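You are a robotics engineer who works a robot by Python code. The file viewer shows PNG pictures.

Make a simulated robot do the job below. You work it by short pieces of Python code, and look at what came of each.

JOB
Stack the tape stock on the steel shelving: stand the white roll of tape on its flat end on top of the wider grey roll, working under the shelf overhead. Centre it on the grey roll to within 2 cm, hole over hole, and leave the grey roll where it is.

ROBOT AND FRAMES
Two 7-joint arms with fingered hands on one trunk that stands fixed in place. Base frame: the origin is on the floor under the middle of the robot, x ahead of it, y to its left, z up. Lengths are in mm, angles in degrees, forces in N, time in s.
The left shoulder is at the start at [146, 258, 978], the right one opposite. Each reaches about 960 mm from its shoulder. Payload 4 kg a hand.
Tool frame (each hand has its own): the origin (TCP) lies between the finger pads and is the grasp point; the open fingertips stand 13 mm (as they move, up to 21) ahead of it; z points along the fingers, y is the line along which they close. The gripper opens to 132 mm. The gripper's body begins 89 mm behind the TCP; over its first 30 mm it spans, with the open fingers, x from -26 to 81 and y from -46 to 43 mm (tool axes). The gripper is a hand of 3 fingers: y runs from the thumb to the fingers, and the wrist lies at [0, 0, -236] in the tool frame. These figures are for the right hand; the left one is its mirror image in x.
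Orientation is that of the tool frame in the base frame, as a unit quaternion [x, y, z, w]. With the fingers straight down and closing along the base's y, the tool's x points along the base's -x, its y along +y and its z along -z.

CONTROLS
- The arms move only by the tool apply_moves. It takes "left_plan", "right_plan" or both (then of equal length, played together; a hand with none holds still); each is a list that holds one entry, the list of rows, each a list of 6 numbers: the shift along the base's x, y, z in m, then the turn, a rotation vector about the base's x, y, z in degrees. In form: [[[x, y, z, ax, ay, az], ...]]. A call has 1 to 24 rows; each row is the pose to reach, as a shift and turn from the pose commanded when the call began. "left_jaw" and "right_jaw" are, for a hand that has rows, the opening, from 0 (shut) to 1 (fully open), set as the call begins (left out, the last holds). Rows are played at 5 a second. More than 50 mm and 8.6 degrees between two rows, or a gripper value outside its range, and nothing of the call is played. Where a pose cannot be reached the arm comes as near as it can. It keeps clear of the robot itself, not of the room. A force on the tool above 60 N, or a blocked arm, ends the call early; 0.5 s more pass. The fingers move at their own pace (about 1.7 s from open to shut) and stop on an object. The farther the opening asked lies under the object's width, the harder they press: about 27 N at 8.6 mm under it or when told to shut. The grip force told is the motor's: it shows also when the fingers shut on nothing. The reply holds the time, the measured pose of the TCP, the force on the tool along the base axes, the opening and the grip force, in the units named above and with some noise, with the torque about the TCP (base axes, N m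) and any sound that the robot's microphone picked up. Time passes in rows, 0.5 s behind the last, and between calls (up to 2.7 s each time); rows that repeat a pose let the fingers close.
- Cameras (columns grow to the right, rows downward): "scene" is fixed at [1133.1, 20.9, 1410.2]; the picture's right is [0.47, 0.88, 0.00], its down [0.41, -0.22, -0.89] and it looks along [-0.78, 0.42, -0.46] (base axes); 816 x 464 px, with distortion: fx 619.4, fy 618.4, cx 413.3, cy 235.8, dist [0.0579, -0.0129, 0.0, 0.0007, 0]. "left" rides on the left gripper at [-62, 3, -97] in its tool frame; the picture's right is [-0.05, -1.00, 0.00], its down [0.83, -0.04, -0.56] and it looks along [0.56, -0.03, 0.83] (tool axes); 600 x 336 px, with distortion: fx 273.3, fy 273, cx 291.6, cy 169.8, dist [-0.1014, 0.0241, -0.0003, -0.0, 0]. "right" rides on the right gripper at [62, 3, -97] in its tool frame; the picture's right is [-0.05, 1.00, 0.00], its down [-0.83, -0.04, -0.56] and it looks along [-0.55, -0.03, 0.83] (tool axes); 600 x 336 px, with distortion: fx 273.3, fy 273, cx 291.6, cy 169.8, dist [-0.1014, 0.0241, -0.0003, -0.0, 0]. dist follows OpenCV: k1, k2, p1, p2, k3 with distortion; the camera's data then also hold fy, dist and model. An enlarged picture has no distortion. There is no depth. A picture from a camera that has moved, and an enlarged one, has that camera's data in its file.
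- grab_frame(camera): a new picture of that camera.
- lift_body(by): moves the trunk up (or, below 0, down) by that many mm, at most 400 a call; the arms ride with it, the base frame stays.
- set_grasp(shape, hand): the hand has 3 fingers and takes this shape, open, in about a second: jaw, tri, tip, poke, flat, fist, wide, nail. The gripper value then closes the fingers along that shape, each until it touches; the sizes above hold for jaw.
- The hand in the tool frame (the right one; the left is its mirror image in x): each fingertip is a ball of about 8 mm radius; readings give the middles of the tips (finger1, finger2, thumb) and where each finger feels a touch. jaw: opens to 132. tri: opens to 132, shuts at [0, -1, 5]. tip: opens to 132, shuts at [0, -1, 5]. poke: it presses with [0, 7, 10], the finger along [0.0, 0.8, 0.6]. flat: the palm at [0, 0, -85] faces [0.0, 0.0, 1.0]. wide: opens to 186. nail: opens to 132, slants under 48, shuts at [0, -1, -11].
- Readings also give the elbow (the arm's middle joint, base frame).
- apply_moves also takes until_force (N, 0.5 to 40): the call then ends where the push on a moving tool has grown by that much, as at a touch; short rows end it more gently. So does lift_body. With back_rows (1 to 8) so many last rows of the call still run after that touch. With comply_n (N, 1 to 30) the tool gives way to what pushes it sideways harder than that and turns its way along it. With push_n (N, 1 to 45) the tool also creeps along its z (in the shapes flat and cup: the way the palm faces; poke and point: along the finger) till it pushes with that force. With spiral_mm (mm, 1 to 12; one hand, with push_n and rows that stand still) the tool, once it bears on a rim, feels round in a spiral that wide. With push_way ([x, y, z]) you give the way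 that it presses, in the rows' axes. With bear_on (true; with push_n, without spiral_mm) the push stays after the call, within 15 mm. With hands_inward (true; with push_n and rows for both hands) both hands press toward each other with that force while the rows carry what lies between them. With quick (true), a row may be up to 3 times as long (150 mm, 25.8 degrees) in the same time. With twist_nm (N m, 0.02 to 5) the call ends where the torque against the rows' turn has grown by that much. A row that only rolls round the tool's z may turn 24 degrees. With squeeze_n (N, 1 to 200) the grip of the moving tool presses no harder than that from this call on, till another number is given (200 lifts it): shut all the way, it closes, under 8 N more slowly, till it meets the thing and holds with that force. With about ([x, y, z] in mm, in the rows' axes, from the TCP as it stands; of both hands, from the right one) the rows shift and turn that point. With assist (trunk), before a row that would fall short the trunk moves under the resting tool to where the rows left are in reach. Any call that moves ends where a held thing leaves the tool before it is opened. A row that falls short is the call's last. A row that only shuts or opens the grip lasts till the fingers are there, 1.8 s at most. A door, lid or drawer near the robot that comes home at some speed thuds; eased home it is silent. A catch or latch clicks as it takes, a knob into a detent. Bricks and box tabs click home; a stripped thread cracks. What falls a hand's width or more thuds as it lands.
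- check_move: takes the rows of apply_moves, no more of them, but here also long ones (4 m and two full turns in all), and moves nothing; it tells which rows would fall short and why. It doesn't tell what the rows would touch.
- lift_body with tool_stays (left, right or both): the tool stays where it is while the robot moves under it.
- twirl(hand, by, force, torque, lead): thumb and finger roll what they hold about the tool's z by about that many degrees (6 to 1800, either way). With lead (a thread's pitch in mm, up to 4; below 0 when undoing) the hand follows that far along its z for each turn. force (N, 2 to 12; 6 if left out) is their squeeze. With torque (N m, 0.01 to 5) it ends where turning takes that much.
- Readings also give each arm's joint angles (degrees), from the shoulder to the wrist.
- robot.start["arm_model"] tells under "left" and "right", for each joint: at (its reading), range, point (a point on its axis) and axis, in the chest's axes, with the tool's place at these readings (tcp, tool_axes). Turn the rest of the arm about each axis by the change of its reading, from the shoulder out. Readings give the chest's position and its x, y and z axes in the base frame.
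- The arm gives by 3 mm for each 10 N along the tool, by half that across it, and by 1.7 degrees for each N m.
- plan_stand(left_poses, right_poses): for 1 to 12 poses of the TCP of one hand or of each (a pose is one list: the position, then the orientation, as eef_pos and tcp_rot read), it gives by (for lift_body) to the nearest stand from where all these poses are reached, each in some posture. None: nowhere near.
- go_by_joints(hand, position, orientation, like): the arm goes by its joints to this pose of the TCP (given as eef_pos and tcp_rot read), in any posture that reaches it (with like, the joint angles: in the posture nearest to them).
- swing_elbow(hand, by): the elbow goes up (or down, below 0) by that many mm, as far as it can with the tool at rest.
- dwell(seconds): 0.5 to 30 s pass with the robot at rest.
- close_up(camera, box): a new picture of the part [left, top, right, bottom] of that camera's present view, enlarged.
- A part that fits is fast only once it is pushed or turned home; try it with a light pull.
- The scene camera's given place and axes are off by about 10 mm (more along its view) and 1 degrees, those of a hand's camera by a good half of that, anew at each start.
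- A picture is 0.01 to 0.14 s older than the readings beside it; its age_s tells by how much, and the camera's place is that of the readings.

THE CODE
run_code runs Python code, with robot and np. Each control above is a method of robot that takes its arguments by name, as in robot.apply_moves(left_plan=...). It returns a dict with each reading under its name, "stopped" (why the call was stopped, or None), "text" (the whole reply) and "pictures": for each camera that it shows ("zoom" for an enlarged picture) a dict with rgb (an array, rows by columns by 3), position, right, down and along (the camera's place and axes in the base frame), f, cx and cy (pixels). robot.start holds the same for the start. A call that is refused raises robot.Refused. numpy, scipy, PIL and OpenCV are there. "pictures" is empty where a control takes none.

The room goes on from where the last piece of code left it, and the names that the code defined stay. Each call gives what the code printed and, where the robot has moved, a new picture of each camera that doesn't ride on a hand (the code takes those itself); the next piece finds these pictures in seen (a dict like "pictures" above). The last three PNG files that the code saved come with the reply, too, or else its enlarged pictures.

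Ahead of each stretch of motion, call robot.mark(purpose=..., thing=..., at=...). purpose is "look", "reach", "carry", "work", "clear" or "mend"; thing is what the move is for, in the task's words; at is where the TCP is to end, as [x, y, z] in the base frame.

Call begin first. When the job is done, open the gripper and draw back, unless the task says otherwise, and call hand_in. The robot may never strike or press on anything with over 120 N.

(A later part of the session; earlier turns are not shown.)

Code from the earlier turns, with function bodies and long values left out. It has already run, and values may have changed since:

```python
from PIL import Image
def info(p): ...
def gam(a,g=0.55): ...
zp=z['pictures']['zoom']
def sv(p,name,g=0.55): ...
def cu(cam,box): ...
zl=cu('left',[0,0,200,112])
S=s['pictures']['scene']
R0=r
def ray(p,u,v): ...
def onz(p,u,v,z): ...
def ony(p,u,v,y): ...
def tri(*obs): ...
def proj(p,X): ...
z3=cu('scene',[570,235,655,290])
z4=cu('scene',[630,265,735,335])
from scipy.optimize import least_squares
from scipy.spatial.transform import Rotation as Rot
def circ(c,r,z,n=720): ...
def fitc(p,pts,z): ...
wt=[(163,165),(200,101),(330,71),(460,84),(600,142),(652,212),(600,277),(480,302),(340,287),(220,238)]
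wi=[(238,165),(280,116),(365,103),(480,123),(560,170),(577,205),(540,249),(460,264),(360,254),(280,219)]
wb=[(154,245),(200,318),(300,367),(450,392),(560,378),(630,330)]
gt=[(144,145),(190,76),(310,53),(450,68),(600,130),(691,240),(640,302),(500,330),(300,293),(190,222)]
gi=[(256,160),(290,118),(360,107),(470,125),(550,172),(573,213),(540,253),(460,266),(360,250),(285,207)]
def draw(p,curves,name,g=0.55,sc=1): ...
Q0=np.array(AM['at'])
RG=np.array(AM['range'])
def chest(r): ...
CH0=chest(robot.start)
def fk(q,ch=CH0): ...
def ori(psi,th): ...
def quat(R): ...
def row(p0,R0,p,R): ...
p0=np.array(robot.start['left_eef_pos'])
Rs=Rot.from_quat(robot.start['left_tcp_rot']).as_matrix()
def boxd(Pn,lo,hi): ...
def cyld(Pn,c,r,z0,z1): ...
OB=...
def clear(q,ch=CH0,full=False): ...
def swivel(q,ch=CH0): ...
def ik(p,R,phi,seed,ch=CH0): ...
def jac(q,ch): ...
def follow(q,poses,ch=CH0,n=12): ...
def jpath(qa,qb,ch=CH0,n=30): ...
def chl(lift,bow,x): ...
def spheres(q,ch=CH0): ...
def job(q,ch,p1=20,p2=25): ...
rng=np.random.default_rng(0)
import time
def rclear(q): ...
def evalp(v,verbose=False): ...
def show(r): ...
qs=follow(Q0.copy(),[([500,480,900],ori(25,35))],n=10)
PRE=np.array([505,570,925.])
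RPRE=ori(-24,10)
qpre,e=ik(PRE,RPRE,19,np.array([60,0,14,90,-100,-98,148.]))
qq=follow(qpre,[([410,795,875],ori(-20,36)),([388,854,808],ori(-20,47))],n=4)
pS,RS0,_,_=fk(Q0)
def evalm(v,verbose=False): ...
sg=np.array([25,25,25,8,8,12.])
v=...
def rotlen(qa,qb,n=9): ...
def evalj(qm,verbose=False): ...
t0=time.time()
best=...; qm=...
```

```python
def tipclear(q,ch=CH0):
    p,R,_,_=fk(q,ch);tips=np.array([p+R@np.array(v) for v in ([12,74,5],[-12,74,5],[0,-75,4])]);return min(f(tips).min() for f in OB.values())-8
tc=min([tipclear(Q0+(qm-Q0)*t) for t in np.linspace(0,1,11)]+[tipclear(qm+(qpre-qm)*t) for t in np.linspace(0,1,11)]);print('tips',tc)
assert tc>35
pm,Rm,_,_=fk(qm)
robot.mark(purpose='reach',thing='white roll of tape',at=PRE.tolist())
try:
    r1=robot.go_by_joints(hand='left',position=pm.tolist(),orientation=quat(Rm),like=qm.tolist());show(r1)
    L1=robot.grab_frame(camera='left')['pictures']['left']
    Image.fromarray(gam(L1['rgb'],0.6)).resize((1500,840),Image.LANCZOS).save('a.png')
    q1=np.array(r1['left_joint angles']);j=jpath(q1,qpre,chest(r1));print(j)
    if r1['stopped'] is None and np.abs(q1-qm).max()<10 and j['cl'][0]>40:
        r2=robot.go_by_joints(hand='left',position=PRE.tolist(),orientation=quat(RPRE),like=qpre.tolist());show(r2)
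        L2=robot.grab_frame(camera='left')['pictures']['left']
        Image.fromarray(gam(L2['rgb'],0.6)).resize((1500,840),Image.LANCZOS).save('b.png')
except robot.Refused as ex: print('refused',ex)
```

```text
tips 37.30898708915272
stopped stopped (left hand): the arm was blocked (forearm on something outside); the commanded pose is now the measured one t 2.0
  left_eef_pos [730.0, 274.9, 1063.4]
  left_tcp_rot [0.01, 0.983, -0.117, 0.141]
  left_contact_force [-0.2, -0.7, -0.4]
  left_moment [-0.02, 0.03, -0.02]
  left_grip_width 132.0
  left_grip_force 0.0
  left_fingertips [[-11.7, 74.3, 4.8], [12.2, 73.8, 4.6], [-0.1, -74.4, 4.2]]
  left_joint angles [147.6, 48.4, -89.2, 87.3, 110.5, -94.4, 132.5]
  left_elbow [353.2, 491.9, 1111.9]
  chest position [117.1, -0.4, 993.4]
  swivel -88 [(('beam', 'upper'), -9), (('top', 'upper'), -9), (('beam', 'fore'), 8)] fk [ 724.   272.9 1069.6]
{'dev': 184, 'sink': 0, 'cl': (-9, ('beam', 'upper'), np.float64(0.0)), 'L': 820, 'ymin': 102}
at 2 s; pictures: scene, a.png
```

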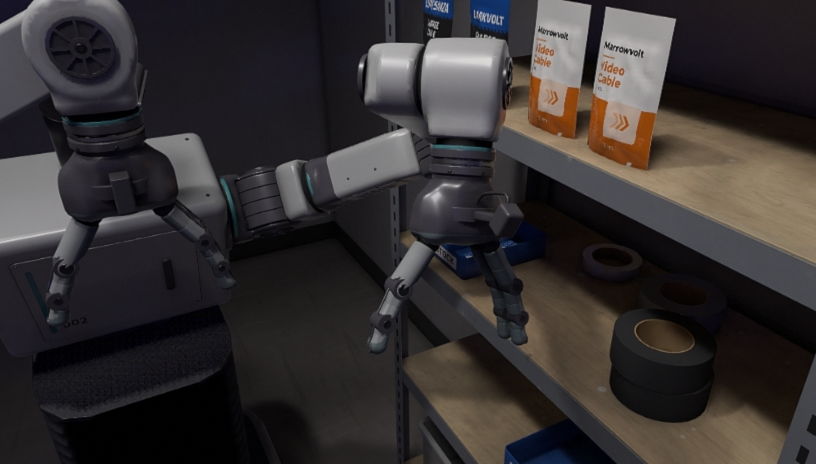

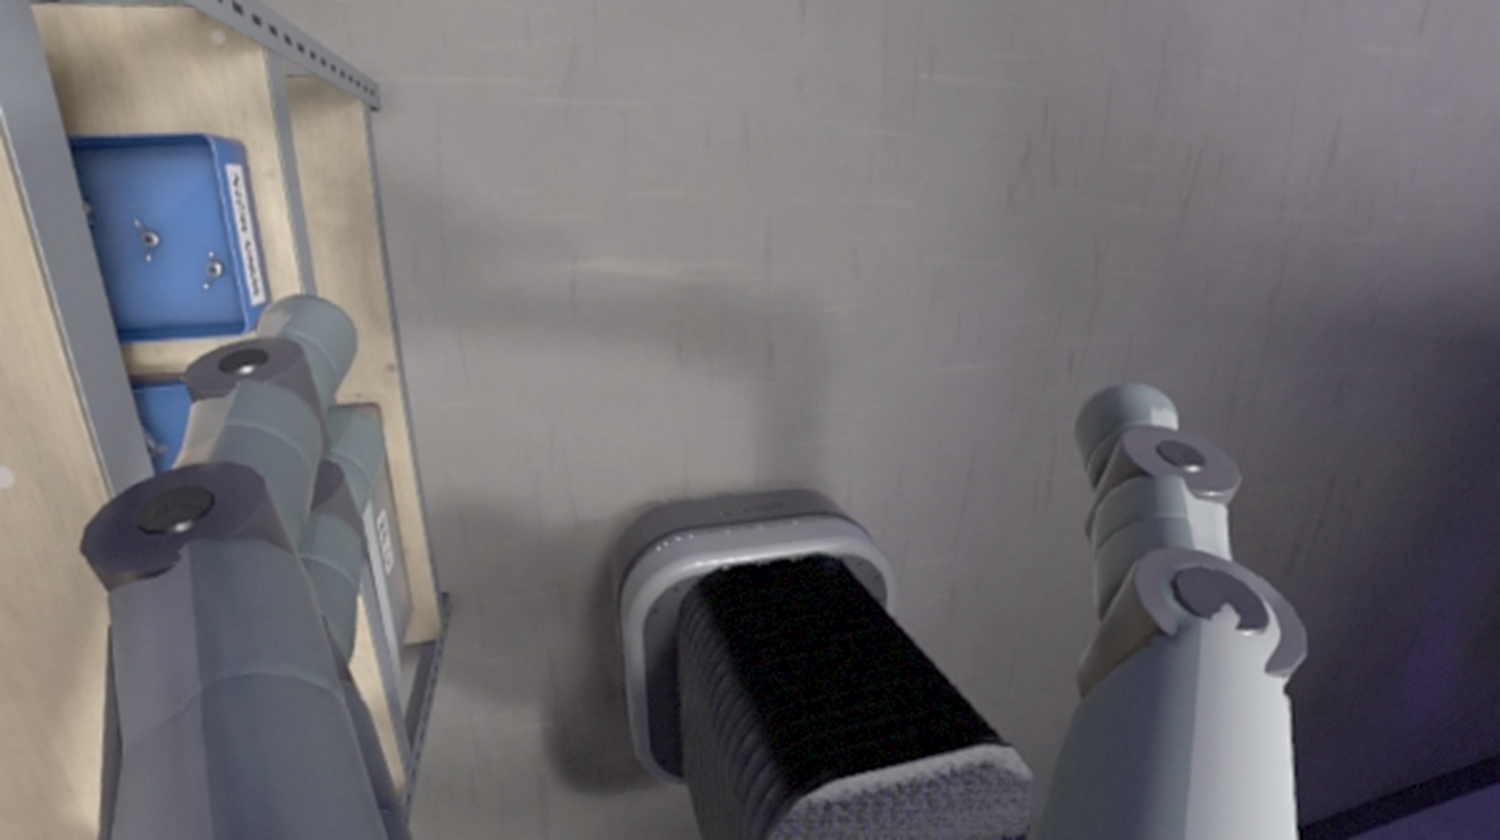

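```python
print(r1['text'])
S1=robot.grab_frame(camera='scene')['pictures']['scene']
Image.fromarray(gam(np.hstack([S['rgb'][0:260,380:720],S1['rgb'][0:260,380:720]]),0.7)).resize((1700,650),Image.LANCZOS).save('a.png')
print('dq',q1-Q0)
for phi in (-37,-50,-60,-70,-80,-90,-100):
    for sd in (qm,Q0,[120,60,-70,86,90,100,-60],[120,60,-70,86,130,100,60]):
        q,e=ik(pm,Rm,phi,np.array(sd,float))
        if e<1:
            d=q-Q0;d1=q1-Q0;print(phi,q.round(),round(d@d1/np.linalg.norm(d)/np.linalg.norm(d1),2))
```

```text
time: 2.0
left_eef_pos: [730.0, 274.9, 1063.4]
left_tcp_rot: [0.01, 0.983, -0.117, 0.141]
left_contact_force: [-0.2, -0.7, -0.4]
left_moment: [-0.02, 0.03, -0.02]
left_grip_width: 132.0
left_grip_force: 0.0
left_shape: jaw
left_fingertips: [[-11.7, 74.3, 4.8], [12.2, 73.8, 4.6], [-0.1, -74.4, 4.2]]
left_joint angles: [147.6, 48.4, -89.2, 87.3, 110.5, -94.4, 132.5]
left_elbow: [353.2, 491.9, 1111.9]
right_eef_pos: [564.5, 29.5, 1093.0]
right_tcp_rot: [0.001, 1.0, -0.001, -0.001]
right_contact_force: [-0.1, 0.1, 0.0]
right_moment: [-0.01, 0.03, -0.02]
right_grip_width: 132.1
right_grip_force: 0.0
right_shape: jaw
right_fingertips: [[12.2, 74.0, 5.4], [-12.2, 73.9, 5.3], [0.4, -74.5, 4.2]]
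right_joint angles: [145.6, 10.3, -71.2, 82.6, 119.9, -115.3, -5.8]
right_elbow: [429.4, -290.1, 1161.9]
the left forearm leant on something, up to 23 N
trunk travel left (down, up): [-50.0, 411.0]
chest position: [117.1, -0.4, 993.4]
chest axes: [[0.9066, 0.0, -0.4219], [-0.0002, 1.0, -0.0005], [0.4219, 0.0005, 0.9066]]
stops so far: 1
stopped (left hand): the arm was blocked (forearm on something outside); the commanded pose is now the measured one
dq [-7.1  9.   3.5  4.3 -9.  20.9 -7.1]
-37 [  83.   27.  -36.   86.  -34. -107.  139.] 0.45
-37 [  83.   27.  -36.   86.  -34. -107.  139.] 0.45
-37 [ 82.  26. -19.  99. 140. 107. -61.] 0.77
-37 [ 82.  26. -19.  99. 140. 107. -61.] 0.77
-50 [  90.   35.  -48.   88.  -21. -111.  148.] 0.43
-50 [  90.   35.  -48.   88.  -21. -111.  148.] 0.43
-50 [ 88.  34. -29.  97. 151. 111. -54.] 0.77
-50 [ 88.  34. -29.  97. 151. 111. -54.] 0.77
-60 [  96.   41.  -59.   90.  -10. -114.  155.] 0.42
-60 [  96.   41.  -59.   90.  -10. -114.  155.] 0.42
-60 [ 94.  40. -39.  96. 160. 114. -47.] 0.77
-60 [ 94.  40. -39.  96. 160. 114. -47.] 0.77
-70 [ 105.   45.  -72.   92.   -0. -115.  162.] 0.4
-70 [ 105.   45.  -72.   92.   -0. -115.  162.] 0.4
-80 [ 115.   48.  -86.   94.   10. -115.  170.] 0.37
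-80 [ 115.   48.  -86.   94.   10. -115.  170.] 0.37
at 2 s; pictures: a.png
```

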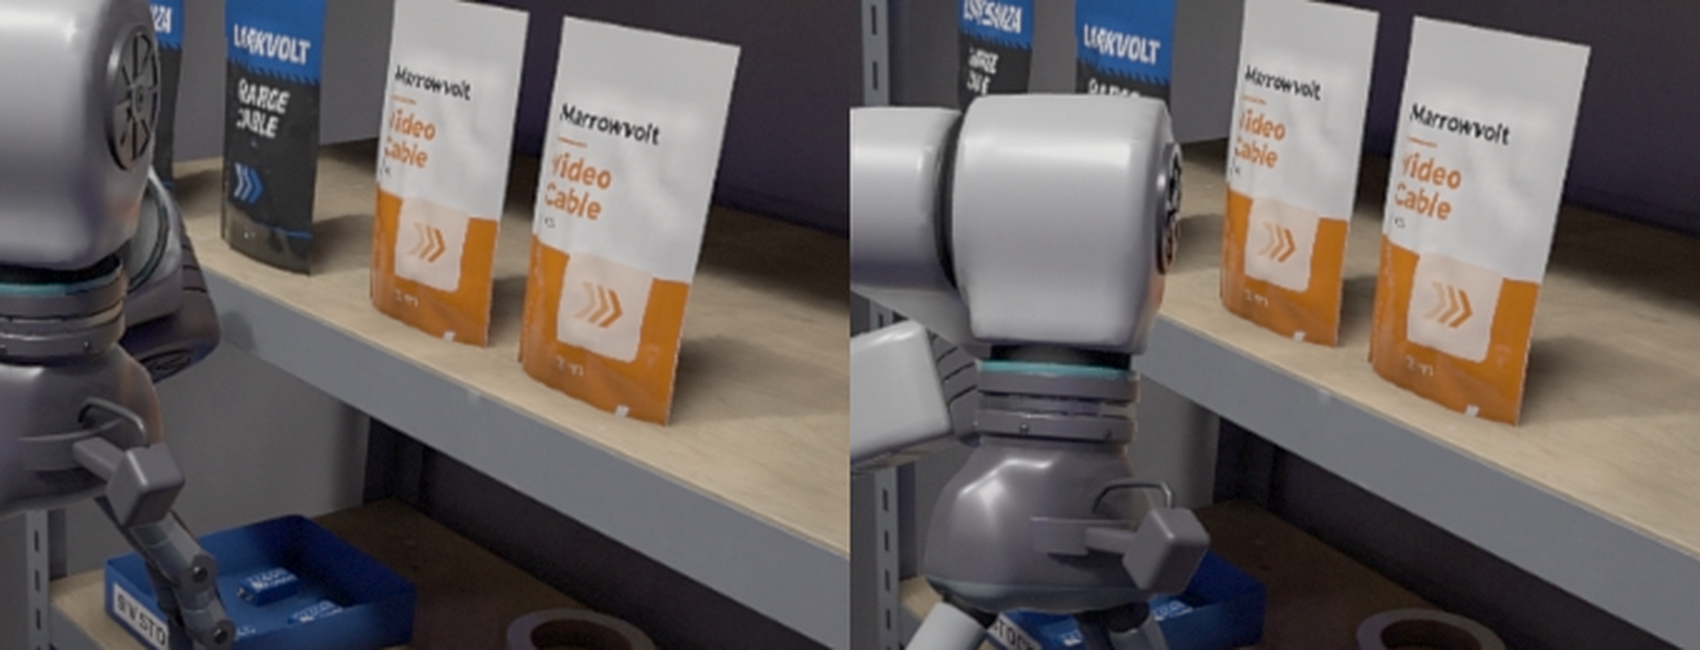

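```python
CH1=chest(r1);pA,RA,PA,_=fk(q1,CH1);print(pA,RA[:,2].round(2).tolist(),PA[5])
def swingsim(q,ch,to=0,n=5):
    p,R,_,_=fk(q,ch);out=[]
    for ph in np.linspace(swivel(q,ch),to,n+1)[1:]:
        q,e=ik(p,R,ph,q,ch);out.append((q,e))
    return out
def limm(q): return np.min(np.r_[RG[:,1]-q,q-RG[:,0]])
for wrp,ps,th in [([740,265,1170],60,40),([740,265,1170],40,40),([750,265,1120],50,35),([730,265,1200],50,35),([730,250,1200],30,35),([750,240,1120],30,30),([745,265,1140],75,45)]:
    Rm=ori(ps,th);pm=np.array(wrp)+236*Rm[:,2]
    # interpolate the wrist point on a straight line
    rv=Rot.from_matrix(Rm@RA.T).as_rotvec();way=[]
    for t in (0.25,0.5,0.75,1):
        Rt=Rot.from_rotvec(rv*t).as_matrix()@RA;way.append((PA[5]+(np.array(wrp)-PA[5])*t+236*Rt[:,2],Rt))
    qs=follow(q1.copy(),way,CH1,n=2);sw=swingsim(qs[-1],CH1)
    q2=follow(sw[-1][0],[(PRE,RPRE),([410,795,875],ori(-20,36)),([388,854,808],ori(-20,47))],CH1,n=6)
    print(wrp,ps,th,'tcp',pm.round(),'turn',round(np.degrees(np.linalg.norm(rv))),'q',qs[-1].round(),'cl',[round(clear(x,CH1)) for x in qs],'lim',round(min(map(limm,qs))))
    print('    swing',sw[-1][0].round(),'err',round(max(e for _,e in sw),1),'lim',round(min(limm(x) for x,_ in sw)),'rc',round(min(rclear(x) for x,_ in sw)),'| in: sw',[round(swivel(x,CH1)) for x in q2[5::6]],'lim',round(min(map(limm,q2))),'cl',[round(min(clear(x,CH1) for x in q2[i:i+6])) for i in (0,6,12)])
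print('cabinet',[onz(R0,369,149,z).round() for z in (700,800,900,1000)])
```

```text
[ 724.   272.9 1069.6] [0.28, -0.23, -0.93] [ 657.   327.7 1289.5]
[740, 265, 1170] 60 40 tcp [ 897.  355. 1018.] turn 51 q [ 141.   38. -109.   80.   63.  -76.  165.] cl [-5, -1, 3, 9, 15, 23, 29, 39] lim 7
    swing [ 96.   2. -11.  67. -16. -95. 118.] err 0.0 lim 14 rc 101 | in: sw [-27, -11, -4] lim -11 cl [57, 1, -23]
[740, 265, 1170] 40 40 tcp [ 856.  403. 1018.] turn 66 q [ 144.   37. -113.   80.   63.  -89.  179.] cl [-6, -1, 3, 10, 16, 24, 31, 41] lim -7
    swing [  96.    2.  -10.   64.  -29. -101.  130.] err 0.1 lim 0 rc 108 | in: sw [-25, -9, -2] lim -10 cl [57, 4, -21]
[750, 265, 1120] 50 35 tcp [898. 389. 985.] turn 61 q [ 139.   38. -113.   81.   55.  -78.  177.] cl [-7, -3, 0, 6, 11, 20, 27, 37] lim -5
    swing [ 90.   2. -10.  66. -27. -89. 126.] err 0.0 lim 4 rc 125 | in: sw [-22, -6, 1] lim -8 cl [57, 7, -16]
[730, 265, 1200] 50 35 tcp [ 878.  389. 1065.] turn 61 q [ 145.   38. -111.   80.   59.  -82.  171.] cl [-5, 0, 5, 11, 16, 24, 31, 40] lim 1
    swing [ 99.   2. -10.  65. -25. -95. 122.] err 0.0 lim 8 rc 98 | in: sw [-24, -8, -1] lim -9 cl [57, 5, -19]
[730, 250, 1200] 30 35 tcp [ 827.  417. 1065.] turn 77 q [ 147.   36. -114.   80.   62.  -98.  184.] cl [-5, 2, 7, 15, 21, 31, 39, 49] lim -12
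    swing [  99.    0.   -9.   63.  -40. -103.  133.] err 4.8 lim 0 rc 94 | in: sw [-22, -6, 1] lim -7 cl [57, 8, -15]
[750, 240, 1120] 30 30 tcp [ 852.  417. 1002.] turn 80 q [ 141.   35. -118.   81.   54.  -94.  191.] cl [-7, -1, 4, 12, 19, 30, 39, 53] lim -19
    swing [ 91.  -1.  -9.  63. -45. -95. 138.] err 8.8 lim 0 rc 118 | in: sw [-18, -2, 5] lim -4 cl [57, 13, -13]
[745, 265, 1140] 75 45 tcp [906. 308. 973.] turn 37 q [ 137.   39. -106.   82.   68.  -68.  153.] cl [-6, -3, 1, 6, 12, 19, 26, 34] lim 19
    swing [ 92.   2. -11.  70.  -5. -95. 110.] err 0.0 lim 20 rc 101 | in: sw [-29, -12, -5] lim -13 cl [55, -3, -26]
cabinet [array([787., 179., 700.]), array([729., 150., 800.]), array([671., 120., 900.]), array([ 613.,   91., 1000.])]
at 2 s; pictures: none, as the robot has not moved
```

```python
pC=np.array(r1['left_eef_pos']);RC=Rot.from_quat(r1['left_tcp_rot']).as_matrix()
def wayrows(p0,R0,keys,step=40,ang=7.5):
    # keys: list of (tcp, R); smooth path through the keys by the wrist point
    from scipy.interpolate import PchipInterpolator
    from scipy.spatial.transform import RotationSpline
    Ps=[np.array(p0,float)]+[np.array(k[0],float) for k in keys];Rr=[R0]+[k[1] for k in keys]
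    Ws=[p-236*R[:,2] for p,R in zip(Ps,Rr)]
    T=np.r_[0,np.cumsum([max(np.linalg.norm(b-a)/step,np.linalg.norm(wb_-wa)/step,np.degrees(Rot.from_matrix(Rb@Ra.T).magnitude())/ang) for a,b,wa,wb_,Ra,Rb in zip(Ps,Ps[1:],Ws,Ws[1:],Rr,Rr[1:])])]
    fw=PchipInterpolator(T,np.array(Ws));rv=np.array([Rot.from_matrix(R@R0.T).as_rotvec() for R in Rr]);fr=PchipInterpolator(T,rv)
    n=int(np.ceil(T[-1]))
    while True:
        out=[]
        for t in np.linspace(0,T[-1],n+1):
            R=Rot.from_rotvec(fr(t)).as_matrix()@R0;out.append((fw(t)+236*R[:,2],R))
        if max(np.linalg.norm(b[0]-a[0]) for a,b in zip(out,out[1:]))<48 and max(np.degrees(Rot.from_matrix(b[1]@a[1].T).magnitude()) for a,b in zip(out,out[1:]))<8.3: break
        n+=1
    return out[1:]
def feas(p,R,ch,seed):
    ok=[]
    for ph in range(-100,61,10):
        q,e=ik(p,R,ph,seed,ch)
        if e<0.3: ok.append(ph)
    return (min(ok),max(ok)) if ok else None
for wrp,ps,th in [([765,260,1040],45,20),([765,260,1040],30,15),([765,260,1040],15,10),([765,260,1040],0,5),([760,280,1020],10,5)]:
    Rm=ori(ps,th);pm=np.array(wrp)+236*Rm[:,2]
    Ra=Rot.from_rotvec(0.25*Rot.from_matrix(Rm@RC.T).as_rotvec()).as_matrix()@RC
    way=wayrows(pC,RC,[(np.array([715,280,1250])+236*Ra[:,2],Ra),(pm,Rm)])
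    c=robot.check_move(left_plan=[[row(pC,RC,*a) for a in way]])
    print(wrp,ps,th,pm.round(),len(way),feas(pm,Rm,CH1,np.array([90,10,-20,70,-30,-95,140.])),c['text'][:260].split('\n')[0])
```

```text
[765, 260, 1040] 45 20 [922. 417. 959.] 11 (-70, 40) every row is in reach
[765, 260, 1040] 30 15 [879. 457. 979.] 12 (-60, 40) every row is in reach
[765, 260, 1040] 15 10 [825. 484. 999.] 14 (-60, 40) every row is in reach
[765, 260, 1040] 0 5 [ 765.  495. 1019.] 16 (-40, 40) every row is in reach
[760, 280, 1020] 10 5 [801. 512. 999.] 15 (-60, 40) every row is in reach
at 2 s; pictures: scene
```

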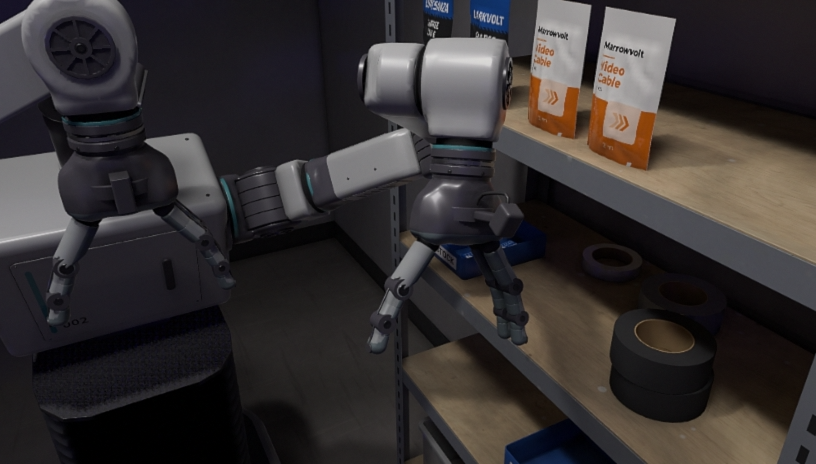

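```python
SH=fk(q1,CH1)[2][1]
def elbow_ymax(w):
    d=np.linalg.norm(w-SH);u=(w-SH)/d;a=(339**2-388**2+d*d)/(2*d);r=np.sqrt(339**2-a*a);return SH[1]+a*u[1]+r*np.sqrt(1-u[1]**2)
def handclear(p,R):
    pts=[((12,74,5),9),((-12,74,5),9),((0,-75,4),9),((0,65,-35),22),((0,-65,-35),18),((0,45,-70),22),((0,-45,-70),20),((-64,0,-100),20),((0,0,-115),42),((0,0,-236),48)]
    X=np.array([p+R@np.array(a) for a,_ in pts]);r=np.array([b for _,b in pts])
    return min((round((f(X)-r).min()),k) for k,f in OB.items())
Rm=ori(8,8);pm=np.array([765,255,1035])+236*Rm[:,2]
Ra=Rot.from_rotvec(0.22*Rot.from_matrix(Rm@RC.T).as_rotvec()).as_matrix()@RC
way=wayrows(pC,RC,[(np.array([722,275,1245])+236*Ra[:,2],Ra),(pm,Rm)])
print('now',elbow_ymax(pC-236*RC[:,2]))
for p,R in way: print(p.round(),(p-236*R[:,2]).round(),round(elbow_ymax(p-236*R[:,2])),handclear(p,R))
rows=[row(pC,RC,*a) for a in way]
c=robot.check_move(left_plan=[rows]);print(c['text'])
if c['text'].startswith('every') and min(handclear(*a)[0] for a in way)>30 and max(elbow_ymax(p-236*R[:,2]) for p,R in way[2:])<460:
    robot.mark(purpose='mend',thing='left arm off the shelf beam, on to the white roll of tape',at=pm.tolist())
    r2=robot.apply_moves(left_plan=[rows]);show(r2)
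    L2=robot.grab_frame(camera='left')['pictures']['left']
    Image.fromarray(gam(L2['rgb'],0.6)).resize((1500,840),Image.LANCZOS).save('a.png')
```

```text
now 488.53724628813393
[ 767.  275. 1054.] [ 686.  309. 1273.] 472 (177, 'beam')
[ 801.  278. 1046.] [ 705.  289. 1262.] 455 (177, 'beam')
[ 827.  289. 1039.] [ 719.  277. 1249.] 443 (171, 'beam')
[ 843.  309. 1033.] [ 727.  273. 1235.] 441 (157, 'beam')
[ 855.  330. 1028.] [ 733.  269. 1221.] 439 (140, 'beam')
[ 865.  351. 1025.] [ 739.  266. 1206.] 438 (123, 'beam')
[ 870.  372. 1022.] [ 744.  264. 1190.] 438 (107, 'beam')
[ 872.  392. 1020.] [ 749.  262. 1173.] 437 (92, 'beam')
[ 871.  411. 1019.] [ 753.  260. 1156.] 438 (80, 'beam')
[ 867.  429. 1017.] [ 757.  258. 1138.] 438 (71, 'beam')
[ 859.  445. 1016.] [ 760.  257. 1119.] 439 (64, 'beam')
[ 847.  459. 1014.] [ 762.  256. 1099.] 440 (61, 'beam')
[ 833.  471. 1011.] [ 764.  256. 1079.] 441 (62, 'beam')
[ 817.  480. 1007.] [ 765.  255. 1057.] 443 (66, 'beam')
[ 798.  486. 1002.] [ 765.  255. 1035.] 445 (57, 'post2')
every row is in reach
left fingertips at the last pose, as now bent (base frame): [[724.0, 502.0, 1014.0], [724.0, 499.0, 990.0], [871.0, 479.0, 1002.0]]
stopped None t 6.3
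  left_eef_pos [795.3, 482.9, 1002.7]
  left_tcp_rot [-0.495, 0.569, 0.433, 0.494]
  left_contact_force [0.3, -0.5, -0.4]
  left_moment [0.01, -0.02, 0.03]
  left_grip_width 132.0
  left_grip_force 0.0
  left_fingertips [[-11.7, 74.3, 4.8], [12.2, 73.8, 4.6], [-0.1, -74.4, 4.2]]
  left_joint angles [99.8, 32.5, -65.0, 70.2, -14.7, -116.2, 171.3]
  left_elbow [441.9, 416.4, 915.8]
  chest position [117.1, 0.8, 993.5]
  swivel -60 [(('beam', 'hand'), 91), (('post2', 'hand'), 95), (('top', 'hand'), 107)] fk [ 789.3  482.4 1009.9]
at 6 s; pictures: scene, a.png
```

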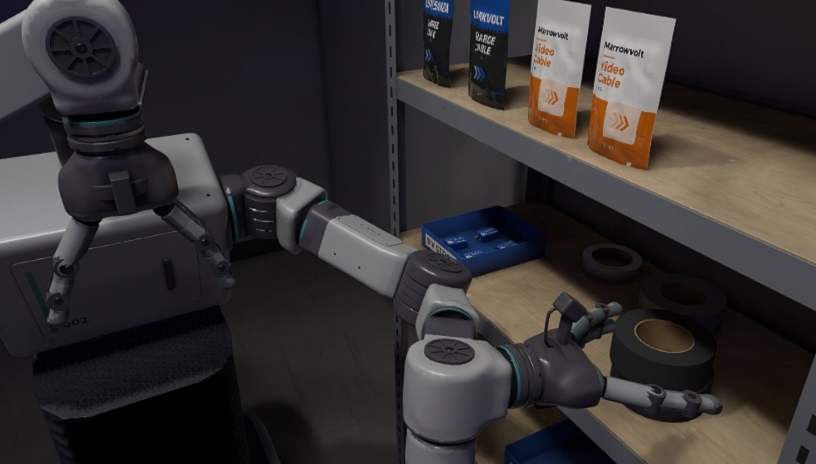

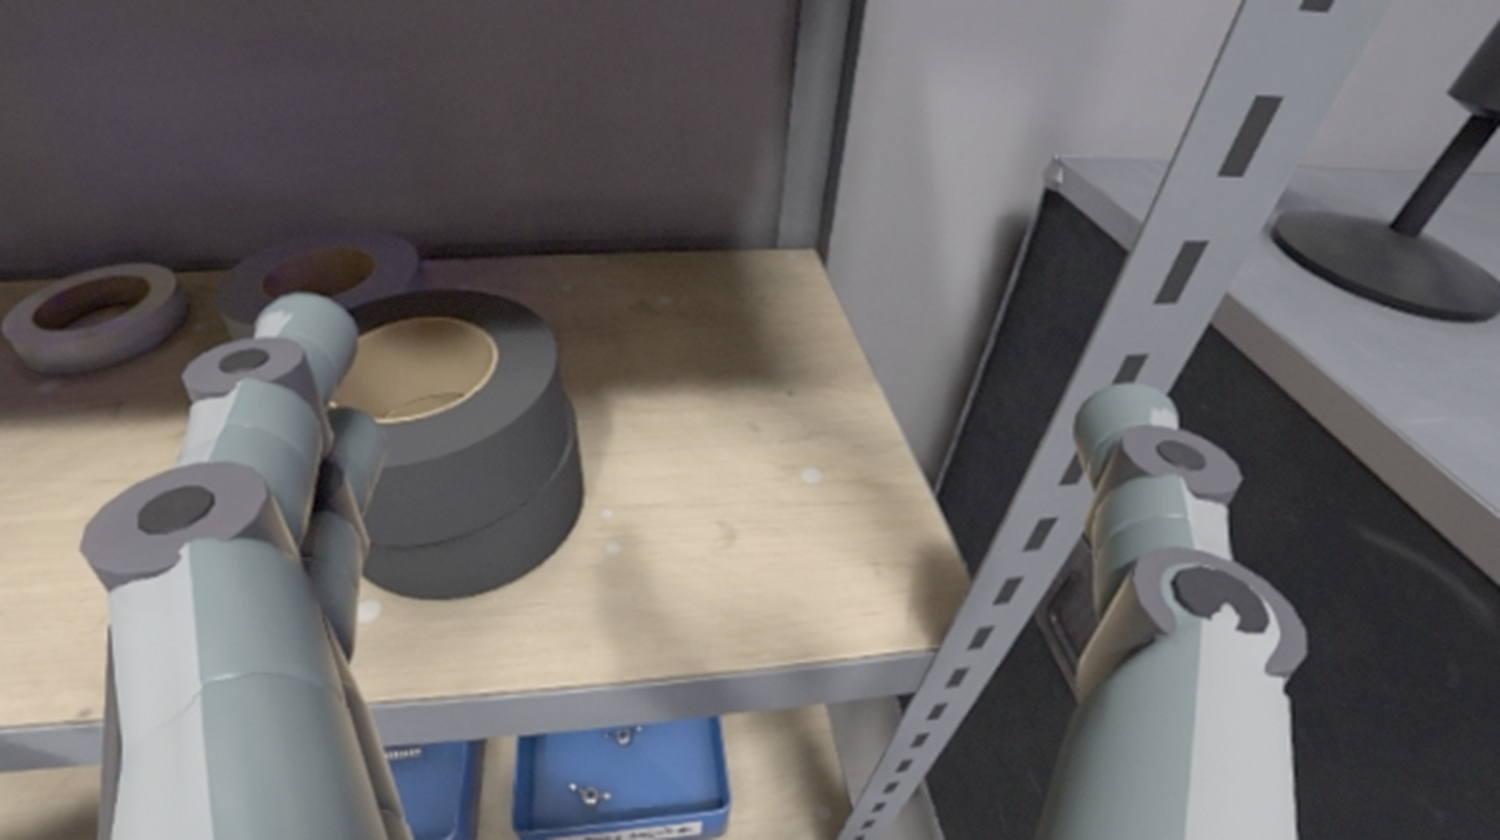

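```python
from scipy.optimize import lsq_linear
def follow2(q,way,ch,sub=2):
    out=[];q=np.clip(q,RG[:,0],RG[:,1])
    for p1,R1 in way:
        pa,Ra,_,_=fk(q,ch); rv=Rot.from_matrix(R1@Ra.T).as_rotvec()
        for t in np.linspace(0,1,sub+1)[1:]:
            pt=pa+(np.array(p1)-pa)*t;Rt=Rot.from_rotvec(rv*t).as_matrix()@Ra
            for _ in range(3):
                p,R,_,_=fk(q,ch);e=np.r_[(pt-p)/1000,Rot.from_matrix(Rt@R.T).as_rotvec()*0.3]
                J=np.vstack([jac(q,ch),np.eye(7)*0.004])
                q=q+np.degrees(lsq_linear(J,np.r_[e,np.zeros(7)],bounds=(np.radians(RG[:,0]-q)-1e-9,np.radians(RG[:,1]-q)+1e-9),method='bvls').x)
        out.append(q.copy())
    return out
OFF=np.array([6,1,-7.])  # reading minus model
def sim(q,way,ch): return follow2(q,[(p-OFF,R) for p,R in way],ch)
print('check last move',sim(q1,way,CH1)[-1].round(),r2['left_joint angles'])
q2=np.array(r2['left_joint angles']);CH2=chest(r2);pC,RC=way[-1]
def K(w,ps,th): R=ori(ps,th);return (np.array(w)+236*R[:,2],R)
for keys in ([K([720,290,1000],-18,6),K([640,365,965],-38,12)],[K([720,290,1000],-18,6),K([650,380,965],-42,12)],[K([720,290,1000],-18,6),K([620,375,975],-38,18)],[K([700,300,1000],-20,8),K([590,400,985],-36,22)]):
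    w1=wayrows(pC,RC,keys);qs=sim(q2,w1,CH2)
    w2=wayrows(*w1[-1],[([415,790,872],ori(-22,36)),([388,854,808],ori(-20,47))]);qs2=sim(qs[-1],w2,CH2)
    print(keys[-1][0].round(),len(w1),[round(swivel(x,CH2)) for x in qs],qs[-1].round(),min(clear(x,CH2,True)[0][::-1] for x in qs),min(handclear(*a) for a in w1),'err',np.linalg.norm(fk(qs[-1],CH2)[0]+OFF-w1[-1][0]).round(1))
    print('    ',[round(swivel(x,CH2)) for x in qs2],min(clear(x,CH2,True)[0][::-1] for x in qs2),robot.check_move(left_plan=[[row(pC,RC,*a) for a in (w1+w2)[:24]]])['text'].split('\n')[0])
```

```text
check last move [  97.   31.  -60.   69.  -19. -114.  169.] [99.8, 32.5, -65.0, 70.2, -14.7, -116.2, 171.3]
[498. 547. 916.] 8 [-38, -28, -20, -14, -9, -5, -1, 2] [  60.    5.   13.   92.  -98. -115.  144.] (66, ('black', 'hand')) (49, 'black') err 0.0
     [3, 5, 7, 9, 11, 14, 16, 19, 21, 24] (13, ('shelf', 'fore')) every row is in reach
[496. 552. 916.] 9 [-40, -30, -22, -16, -11, -7, -3, 1, 5] [  62.    4.   16.   89. -101. -115.  146.] (63, ('black', 'hand')) (50, 'black') err 0.0
     [6, 8, 9, 12, 14, 16, 19, 22, 24, 27] (18, ('shelf', 'fore')) every row is in reach
[482. 552. 902.] 9 [-39, -28, -21, -15, -11, -6, -2, 2, 6] [  59.    3.   16.   96.  -95. -115.  144.] (67, ('black', 'hand')) (48, 'black') err 0.0
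     [7, 8, 9, 11, 13, 15, 17, 20, 22, 25] (14, ('shelf', 'fore')) every row is in reach
[461. 577. 897.] 10 [-38, -28, -20, -15, -12, -8, -5, -1, 2, 5] [  58.    6.   17.  100.  -89. -115.  141.] (65, ('beam', 'hand')) (49, 'black') err 0.0
     [5, 6, 8, 10, 12, 14, 16, 19, 22] (9, ('shelf', 'fore')) every row is in reach
at 6 s; pictures: scene
```

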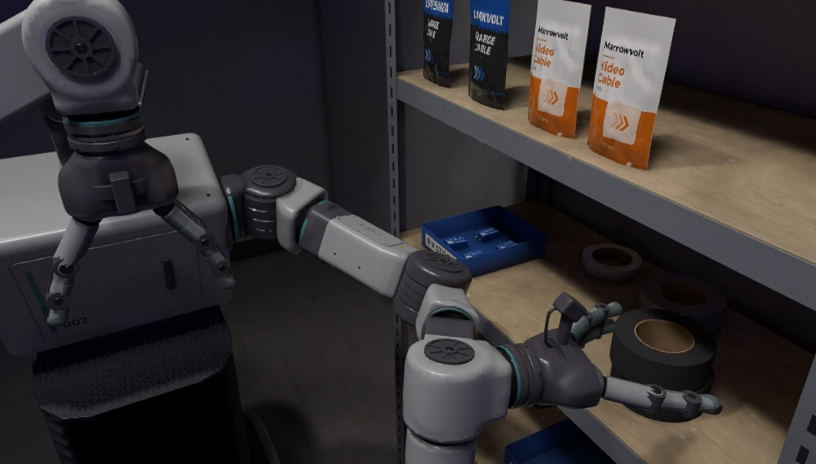

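```python
za=cu('left',[0,80,200,192]);zb=cu('left',[130,170,350,300]);zc=cu('scene',[380,40,816,300])
Image.fromarray(gam(za['rgb'],0.55)).resize((1200,664),Image.LANCZOS).save('a.png')
Image.fromarray(gam(zb['rgb'],0.8)).resize((1200,664),Image.LANCZOS).save('b.png')
Image.fromarray(gam(zc['rgb'],0.6)).resize((1632,918),Image.LANCZOS).save('c.png')
print(za['rgb'].shape,zb['rgb'].shape,zc['rgb'].shape,L2['position'],r2['left_eef_pos'])
```

```text
(332, 600, 3) (332, 600, 3) (459, 816, 3) [ 781.3  397.1 1077.3] [795.3, 482.9, 1002.7]
at 6 s; pictures: a.png, b.png, c.png
```

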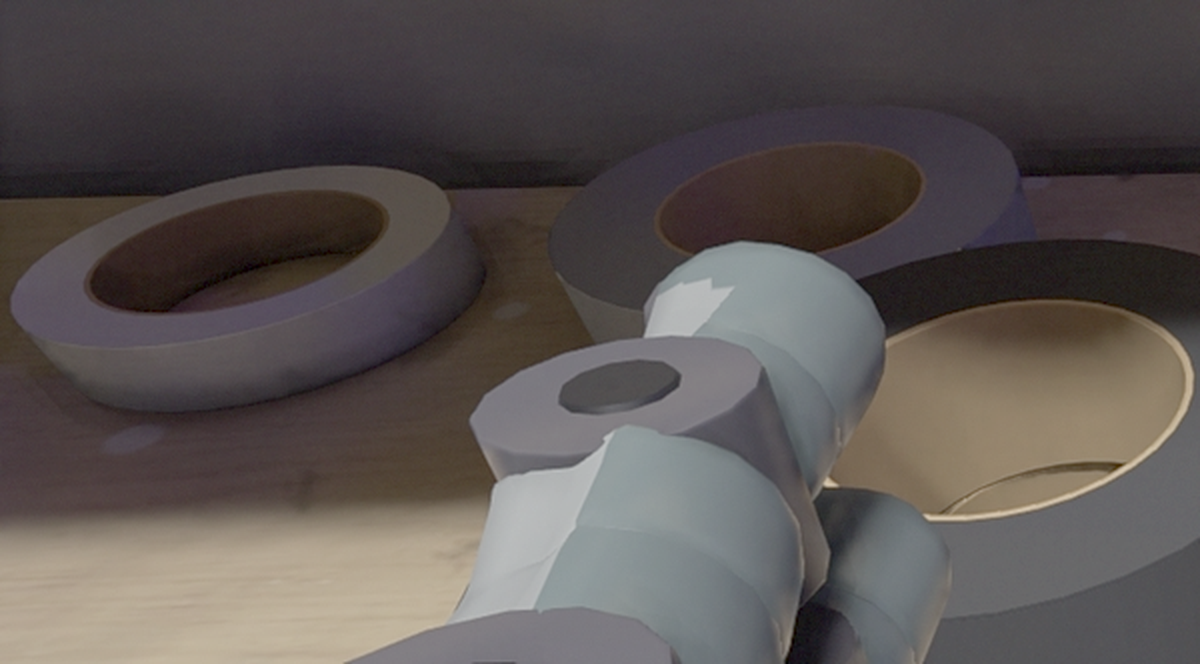

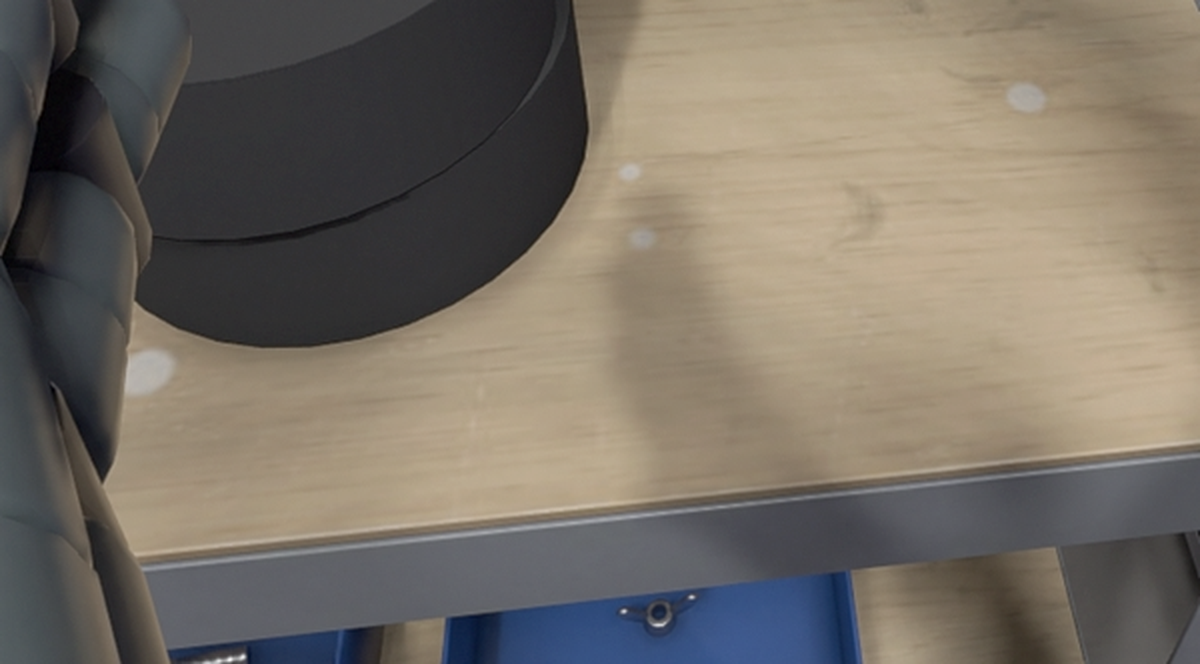

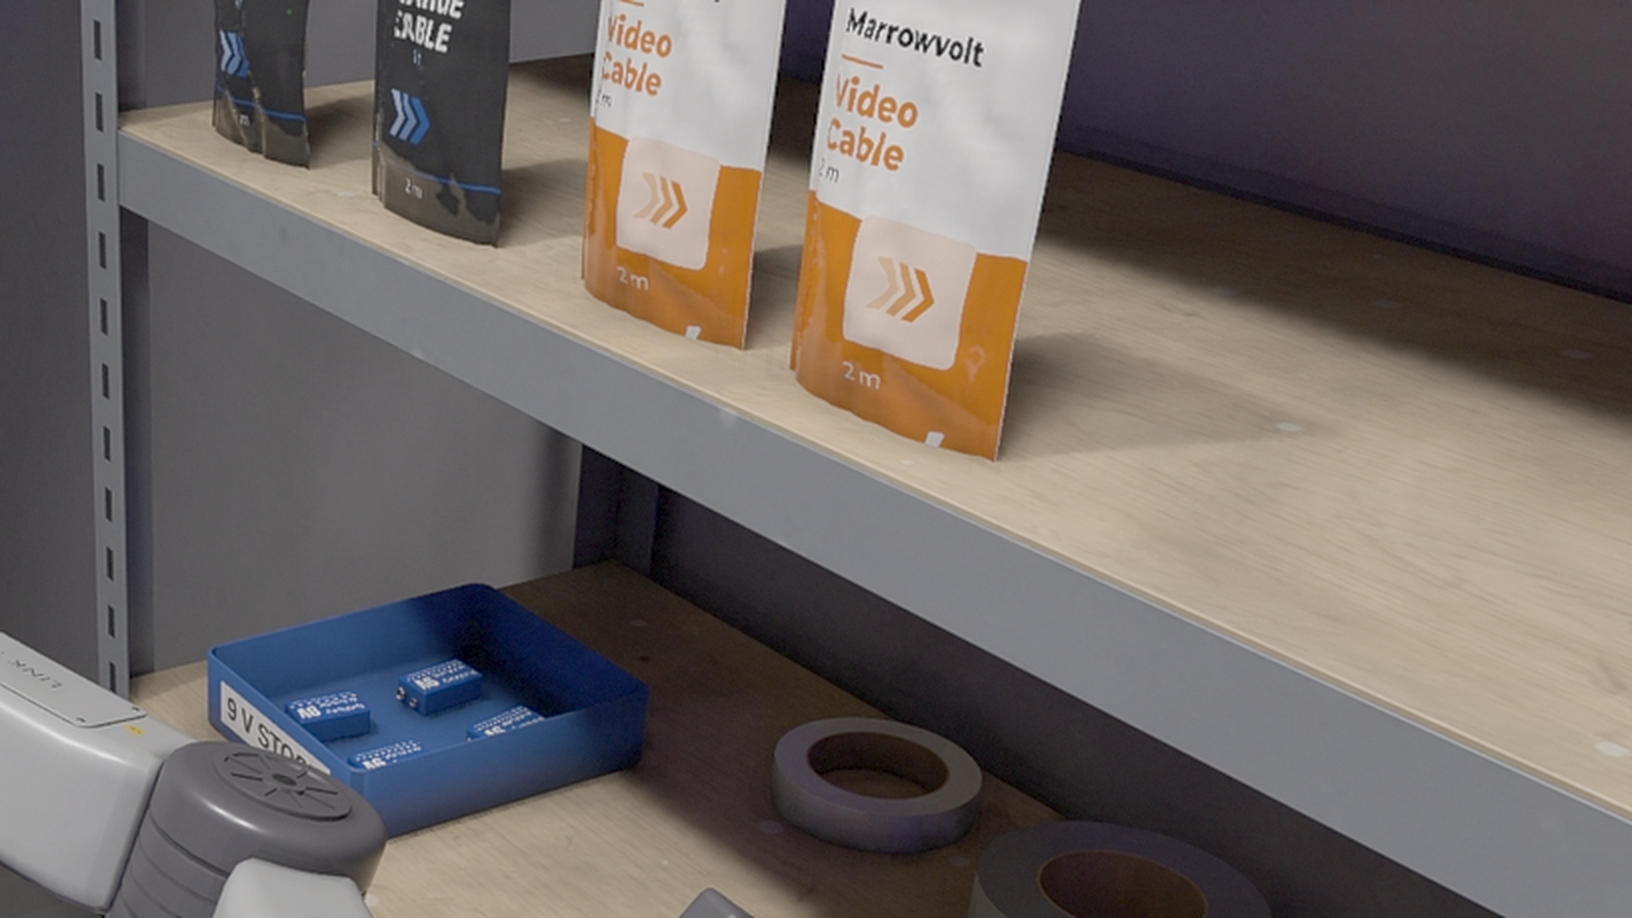

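```python
def sc(pts,k): return [((u+.5)/k-.5,(v+.5)/k-.5) for u,v in pts]
def adj(p,d):
    B=np.stack([p['right'],p['down'],p['along']],1);U,_,Vt=np.linalg.svd(B);B=U@Vt
    Bn=B@Rot.from_rotvec(np.radians(d[3:])).as_matrix();q=dict(p);q['position']=np.array(p['position'])+B@d[:3]
    q['right'],q['down'],q['along']=Bn.T;return q
spots={'A':[('s',zp,374,361),('l',zl,179,149),('l',zb,73.8,186.2)],'B':[('s',zp,544,435),('l',zb,314.3,85.8)],'C':[('s',zp,524,449),('l',zb,320.3,118.8)],
'D':[('s',z3,154,329),('l',za,65.8,219.3)],'E':[('s',z3,597,411),('l',za,255.8,155.3)],'F':[('s',z4,767,319),('l',za,517.8,91.8)],'G':[('s',z4,778,438),('l',za,557.8,117.8)]}
rims=[('s',z3,'wt',wt),('s',z3,'wi',wi),('s',z3,'wb',wb),('s',z4,'gt',gt),('s',z4,'gi',gi),('s',z4,'gb',[(640,435),(617,457)]),
('l',za,'wt',sc([(11,300),(60,243),(200,186),(350,165),(440,188),(448,222),(380,284),(250,330),(100,347),(30,332)],2)),
('l',za,'wi',sc([(85,283),(130,240),(220,203),(320,190),(388,216),(350,262),(160,315),(105,306)],2)),
('l',za,'wb',sc([(100,405),(180,411),(300,392),(400,355),(480,290)],2)),
('l',za,'gt',sc([(549,245),(590,183),(720,127),(860,106),(980,128),(1021,185),(960,250)],2)),
('l',za,'gi',sc([(655,220),(700,174),(830,141),(900,152),(925,185),(890,228)],2))]
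def tipsw(r,side): 
    R=Rot.from_quat(r[side+'_tcp_rot']).as_matrix();return np.array(r[side+'_eef_pos'])+np.array(r[side+'_fingertips'])@R.T
tl,tr,t2=tipsw(robot.start,'left'),tipsw(robot.start,'right'),tipsw(r2,'left')
known=[('s',S,tl[2],(328.5,298.5)),('s',S,tl[0],(466,269)),('s',S,tr[2],(57,315)),('s',S,tr[1],(227,281)),('s',S,t2[2],(711,404)),('s',S,t2[0],(612,310)),
('l',L2,t2[0],(122,137)),('l',L2,t2[2],(450.5,173))]
edges=[('l',zb,sc([(150,560),(1190,450)],2)),('l',zl,[(218,0),(341,331)]),('s',zp,[(0,91),(406,458)])]
def unpack(x):
    return dict(s=x[:6],l=x[6:12],h=x[12],W=x[13:15],rw=x[15],tw=x[16],G=x[17:19],rg=x[19],tg=x[20],ri=x[21],ye=x[22],sl=x[23],sp=x[24:].reshape(-1,2))
def resid(x):
    m=unpack(x);r=[m['s'][:3]/10,m['s'][3:]/1,m['l'][:3]/5,m['l'][3:]/0.6]
    cache={}
    def A(c,p):
        if id(p) not in cache: cache[id(p)]=adj(p,m[c])
        return cache[id(p)]
    for (k,obs),xy in zip(spots.items(),m['sp']):
        for c,p,u,v in obs: r.append((proj(A(c,p),[*xy,m['h']])[0]-[u,v])/p['f']/0.0015)
    for c,p,k,pts in rims:
        C=m['W'] if k[0]=='w' else m['G'];z=m['h']+(0 if k[1]=='b' else m['tw'] if k[0]=='w' else m['tg']);rr=m['ri'] if k[1]=='i' else m['rw'] if k[0]=='w' else m['rg']
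        r.append(np.array([np.hypot(*(onz(A(c,p),u,v,z)[:2]-C))-rr for u,v in pts])/1.5)
    for c,p,X,uv in known: r.append((proj(A(c,p),X)[0]-uv)/3)
    for c,p,pts in edges:
        for u,v in pts: X=onz(A(c,p),u,v,m['h']);r.append([(X[1]-m['ye']-m['sl']*(X[0]-500))/2.5])
    return np.concatenate(r)
def solve():
    x0=np.r_[np.zeros(12),792,388,854,55,24,565,834,65,48,38,546,0,np.concatenate([onz(o[0][1],o[0][2],o[0][3],792)[:2] for o in spots.values()])]
    o=least_squares(resid,x0,loss='soft_l1',x_scale='jac');sd=np.sqrt(np.diag(np.linalg.inv(o.jac.T@o.jac)));m=unpack(o.x)
    np.set_printoptions(precision=2);print({k:np.round(v,3 if k=='sl' else 1).tolist() for k,v in m.items()});print('sd',sd[12:23],'rms',np.sqrt(np.mean(o.fun**2)),np.abs(o.fun).max());np.set_printoptions(precision=1);return m
M=solve()
zcA=adj(zc,M['s'])
for nm,pts in (('beam top',[(122,135),(730,410),(1630,822)]),('beam low',[(122,207),(580,440),(1470,915)])):
    for u,v in sc(pts,2):
        X=ony(zcA,u,v,M['ye']);X=ony(zcA,u,v,M['ye']+M['sl']*(X[0]-500));print(nm,X)
print('bin',[onz(zcA,u,v,M['h']) for u,v in sc([(210,722),(640,765)],2)],'black',[onz(adj(zp,M['s']),u,v,M['h']+96) for u,v in [(396,248),(588,275)]])
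```

```text
{'s': [2.5, -3.6, -9.3, 0.2, -0.1, 0.2], 'l': [-2.3, -3.6, -3.6, -0.3, 0.4, 0.2], 'h': 798.6, 'W': [388.6, 854.2], 'rw': 55.2, 'tw': 23.5, 'G': [568.9, 831.8], 'rg': 65.5, 'tg': 49.0, 'ri': 38.1, 'ye': 542.5, 'sl': 0.005, 'sp': [[646.6, 591.5], [760.0, 643.6], [763.0, 620.3], [383.3, 785.9], [458.3, 849.7], [610.7, 930.7], [647.0, 888.6]]}
sd [3.28 3.   4.22 0.53 0.47 2.31 4.5  0.68 1.88 0.38 2.43] rms 0.36296760408854617 1.238754840406159
beam top [  97.5  540.3 1144.5]
beam top [ 576.1  542.9 1144.2]
beam top [ 901.3  544.7 1142.8]
beam low [  96.1  540.3 1105.7]
beam low [ 494.2  542.5 1105.4]
beam low [ 872.2  544.5 1099.3]
bin [array([130.6, 576. , 798.6]), array([294.2, 767.8, 798.6])] black [array([637.2, 604.3, 894.6]), array([726.2, 700.9, 894.6])]
at 6 s; pictures: none, as the robot has not moved
```

```python
OB.update({'shelf':lambda X:boxd(X,[45,540,752],[950,940,799]),'beam':lambda X:boxd(X,[45,540,1098],[950,575,1145]),
'top':lambda X:boxd(X,[45,540,1118],[950,940,1400]),'bin':lambda X:boxd(X,[128,570,790],[296,774,850]),'black':lambda X:cyld(X,(682,652),68,790,898)})
def handclear(p,R,skip=()):
    pts=[((12,74,5),9),((-12,74,5),9),((0,-75,4),9),((0,65,-35),22),((0,-65,-35),18),((0,45,-70),22),((0,-45,-70),20),((-64,0,-100),20),((0,0,-115),42),((0,0,-236),48)]
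    X=np.array([p+R@np.array(a) for a,_ in pts]);r=np.array([b for _,b in pts])
    return min((round((f(X)-r).min()),k) for k,f in OB.items() if k not in skip)
for keys in ([K([715,290,1020],-15,16),K([615,385,1015],-32,32)],[K([715,290,1020],-15,16),K([610,400,1015],-36,34)],[K([715,290,1020],-15,16),K([590,430,1015],-34,36)],[K([715,290,1020],-15,16),K([625,400,1010],-42,32)]):
    w1=wayrows(pC,RC,keys);qs=sim(q2,w1,CH2)
    w2=wayrows(*w1[-1],[([412,800,880],ori(-24,38)),([388,854,816],ori(-22,48))]);qs2=sim(qs[-1],w2,CH2)
    w3=wayrows(*w2[-1],[([388,854,878],ori(-22,44)),([569,832,876],ori(0,44))]);qs3=sim(qs2[-1],w3,CH2)
    print(keys[-1][0].round(),len(w1),[round(swivel(x,CH2)) for x in qs],qs[-1].round(),min(clear(x,CH2,True)[0][::-1] for x in qs),min(handclear(*a) for a in w1),'err',np.linalg.norm(fk(qs[-1],CH2)[0]+OFF-w1[-1][0]).round(1))
    print('    ',[round(swivel(x,CH2)) for x in qs2],min(clear(x,CH2,True)[0][::-1] for x in qs2),min(handclear(*a,skip=['shelf']) for a in w2),'|',round(swivel(qs3[-1],CH2)),min(clear(x,CH2,True)[0][::-1] for x in qs3),robot.check_move(left_plan=[[row(pC,RC,*a) for a in (w1+w2)[:24]]])['text'].split('\n')[0])
```

```text
[509. 555. 890.] 8 [-36, -23, -13, -6, 0, 5, 10, 14] [  66.   -1.   19.   96.  -87. -115.  143.] (53, ('black', 'hand')) (28, 'black') err 0.0
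     [14, 14, 15, 16, 17, 18, 19, 21, 24, 27] (15, ('shelf', 'fore')) (25, 'beam') | 25 (21, ('top', 'wrist')) every row is in reach
[495. 558. 883.] 9 [-37, -25, -16, -8, -1, 4, 9, 13, 17] [  67.   -3.   23.   96.  -89. -115.  144.] (53, ('black', 'hand')) (26, 'black') err 0.0
     [17, 18, 18, 19, 20, 22, 23, 26, 29] (17, ('beam', 'wrist')) (25, 'beam') | 27 (21, ('top', 'wrist')) every row is in reach
[483. 588. 876.] 9 [-35, -23, -13, -6, 0, 4, 8, 12, 15] [  65.    2.   23.   98.  -83. -115.  142.] (46, ('black', 'hand')) (21, 'black') err 0.0
     [15, 15, 16, 17, 18, 19, 22, 25] (12, ('shelf', 'fore')) (25, 'beam') | 23 (21, ('top', 'wrist')) every row is in reach
[491. 549. 885.] 9 [-38, -25, -16, -8, -1, 5, 11, 16, 21] [  69.   -5.   26.   93.  -96. -115.  148.] (57, ('black', 'hand')) (30, 'black') err 0.0
     [21, 21, 21, 22, 24, 25, 26, 28, 30, 33] (17, ('beam', 'wrist')) (25, 'beam') | 32 (21, ('top', 'wrist')) every row is in reach
at 6 s; pictures: scene
```

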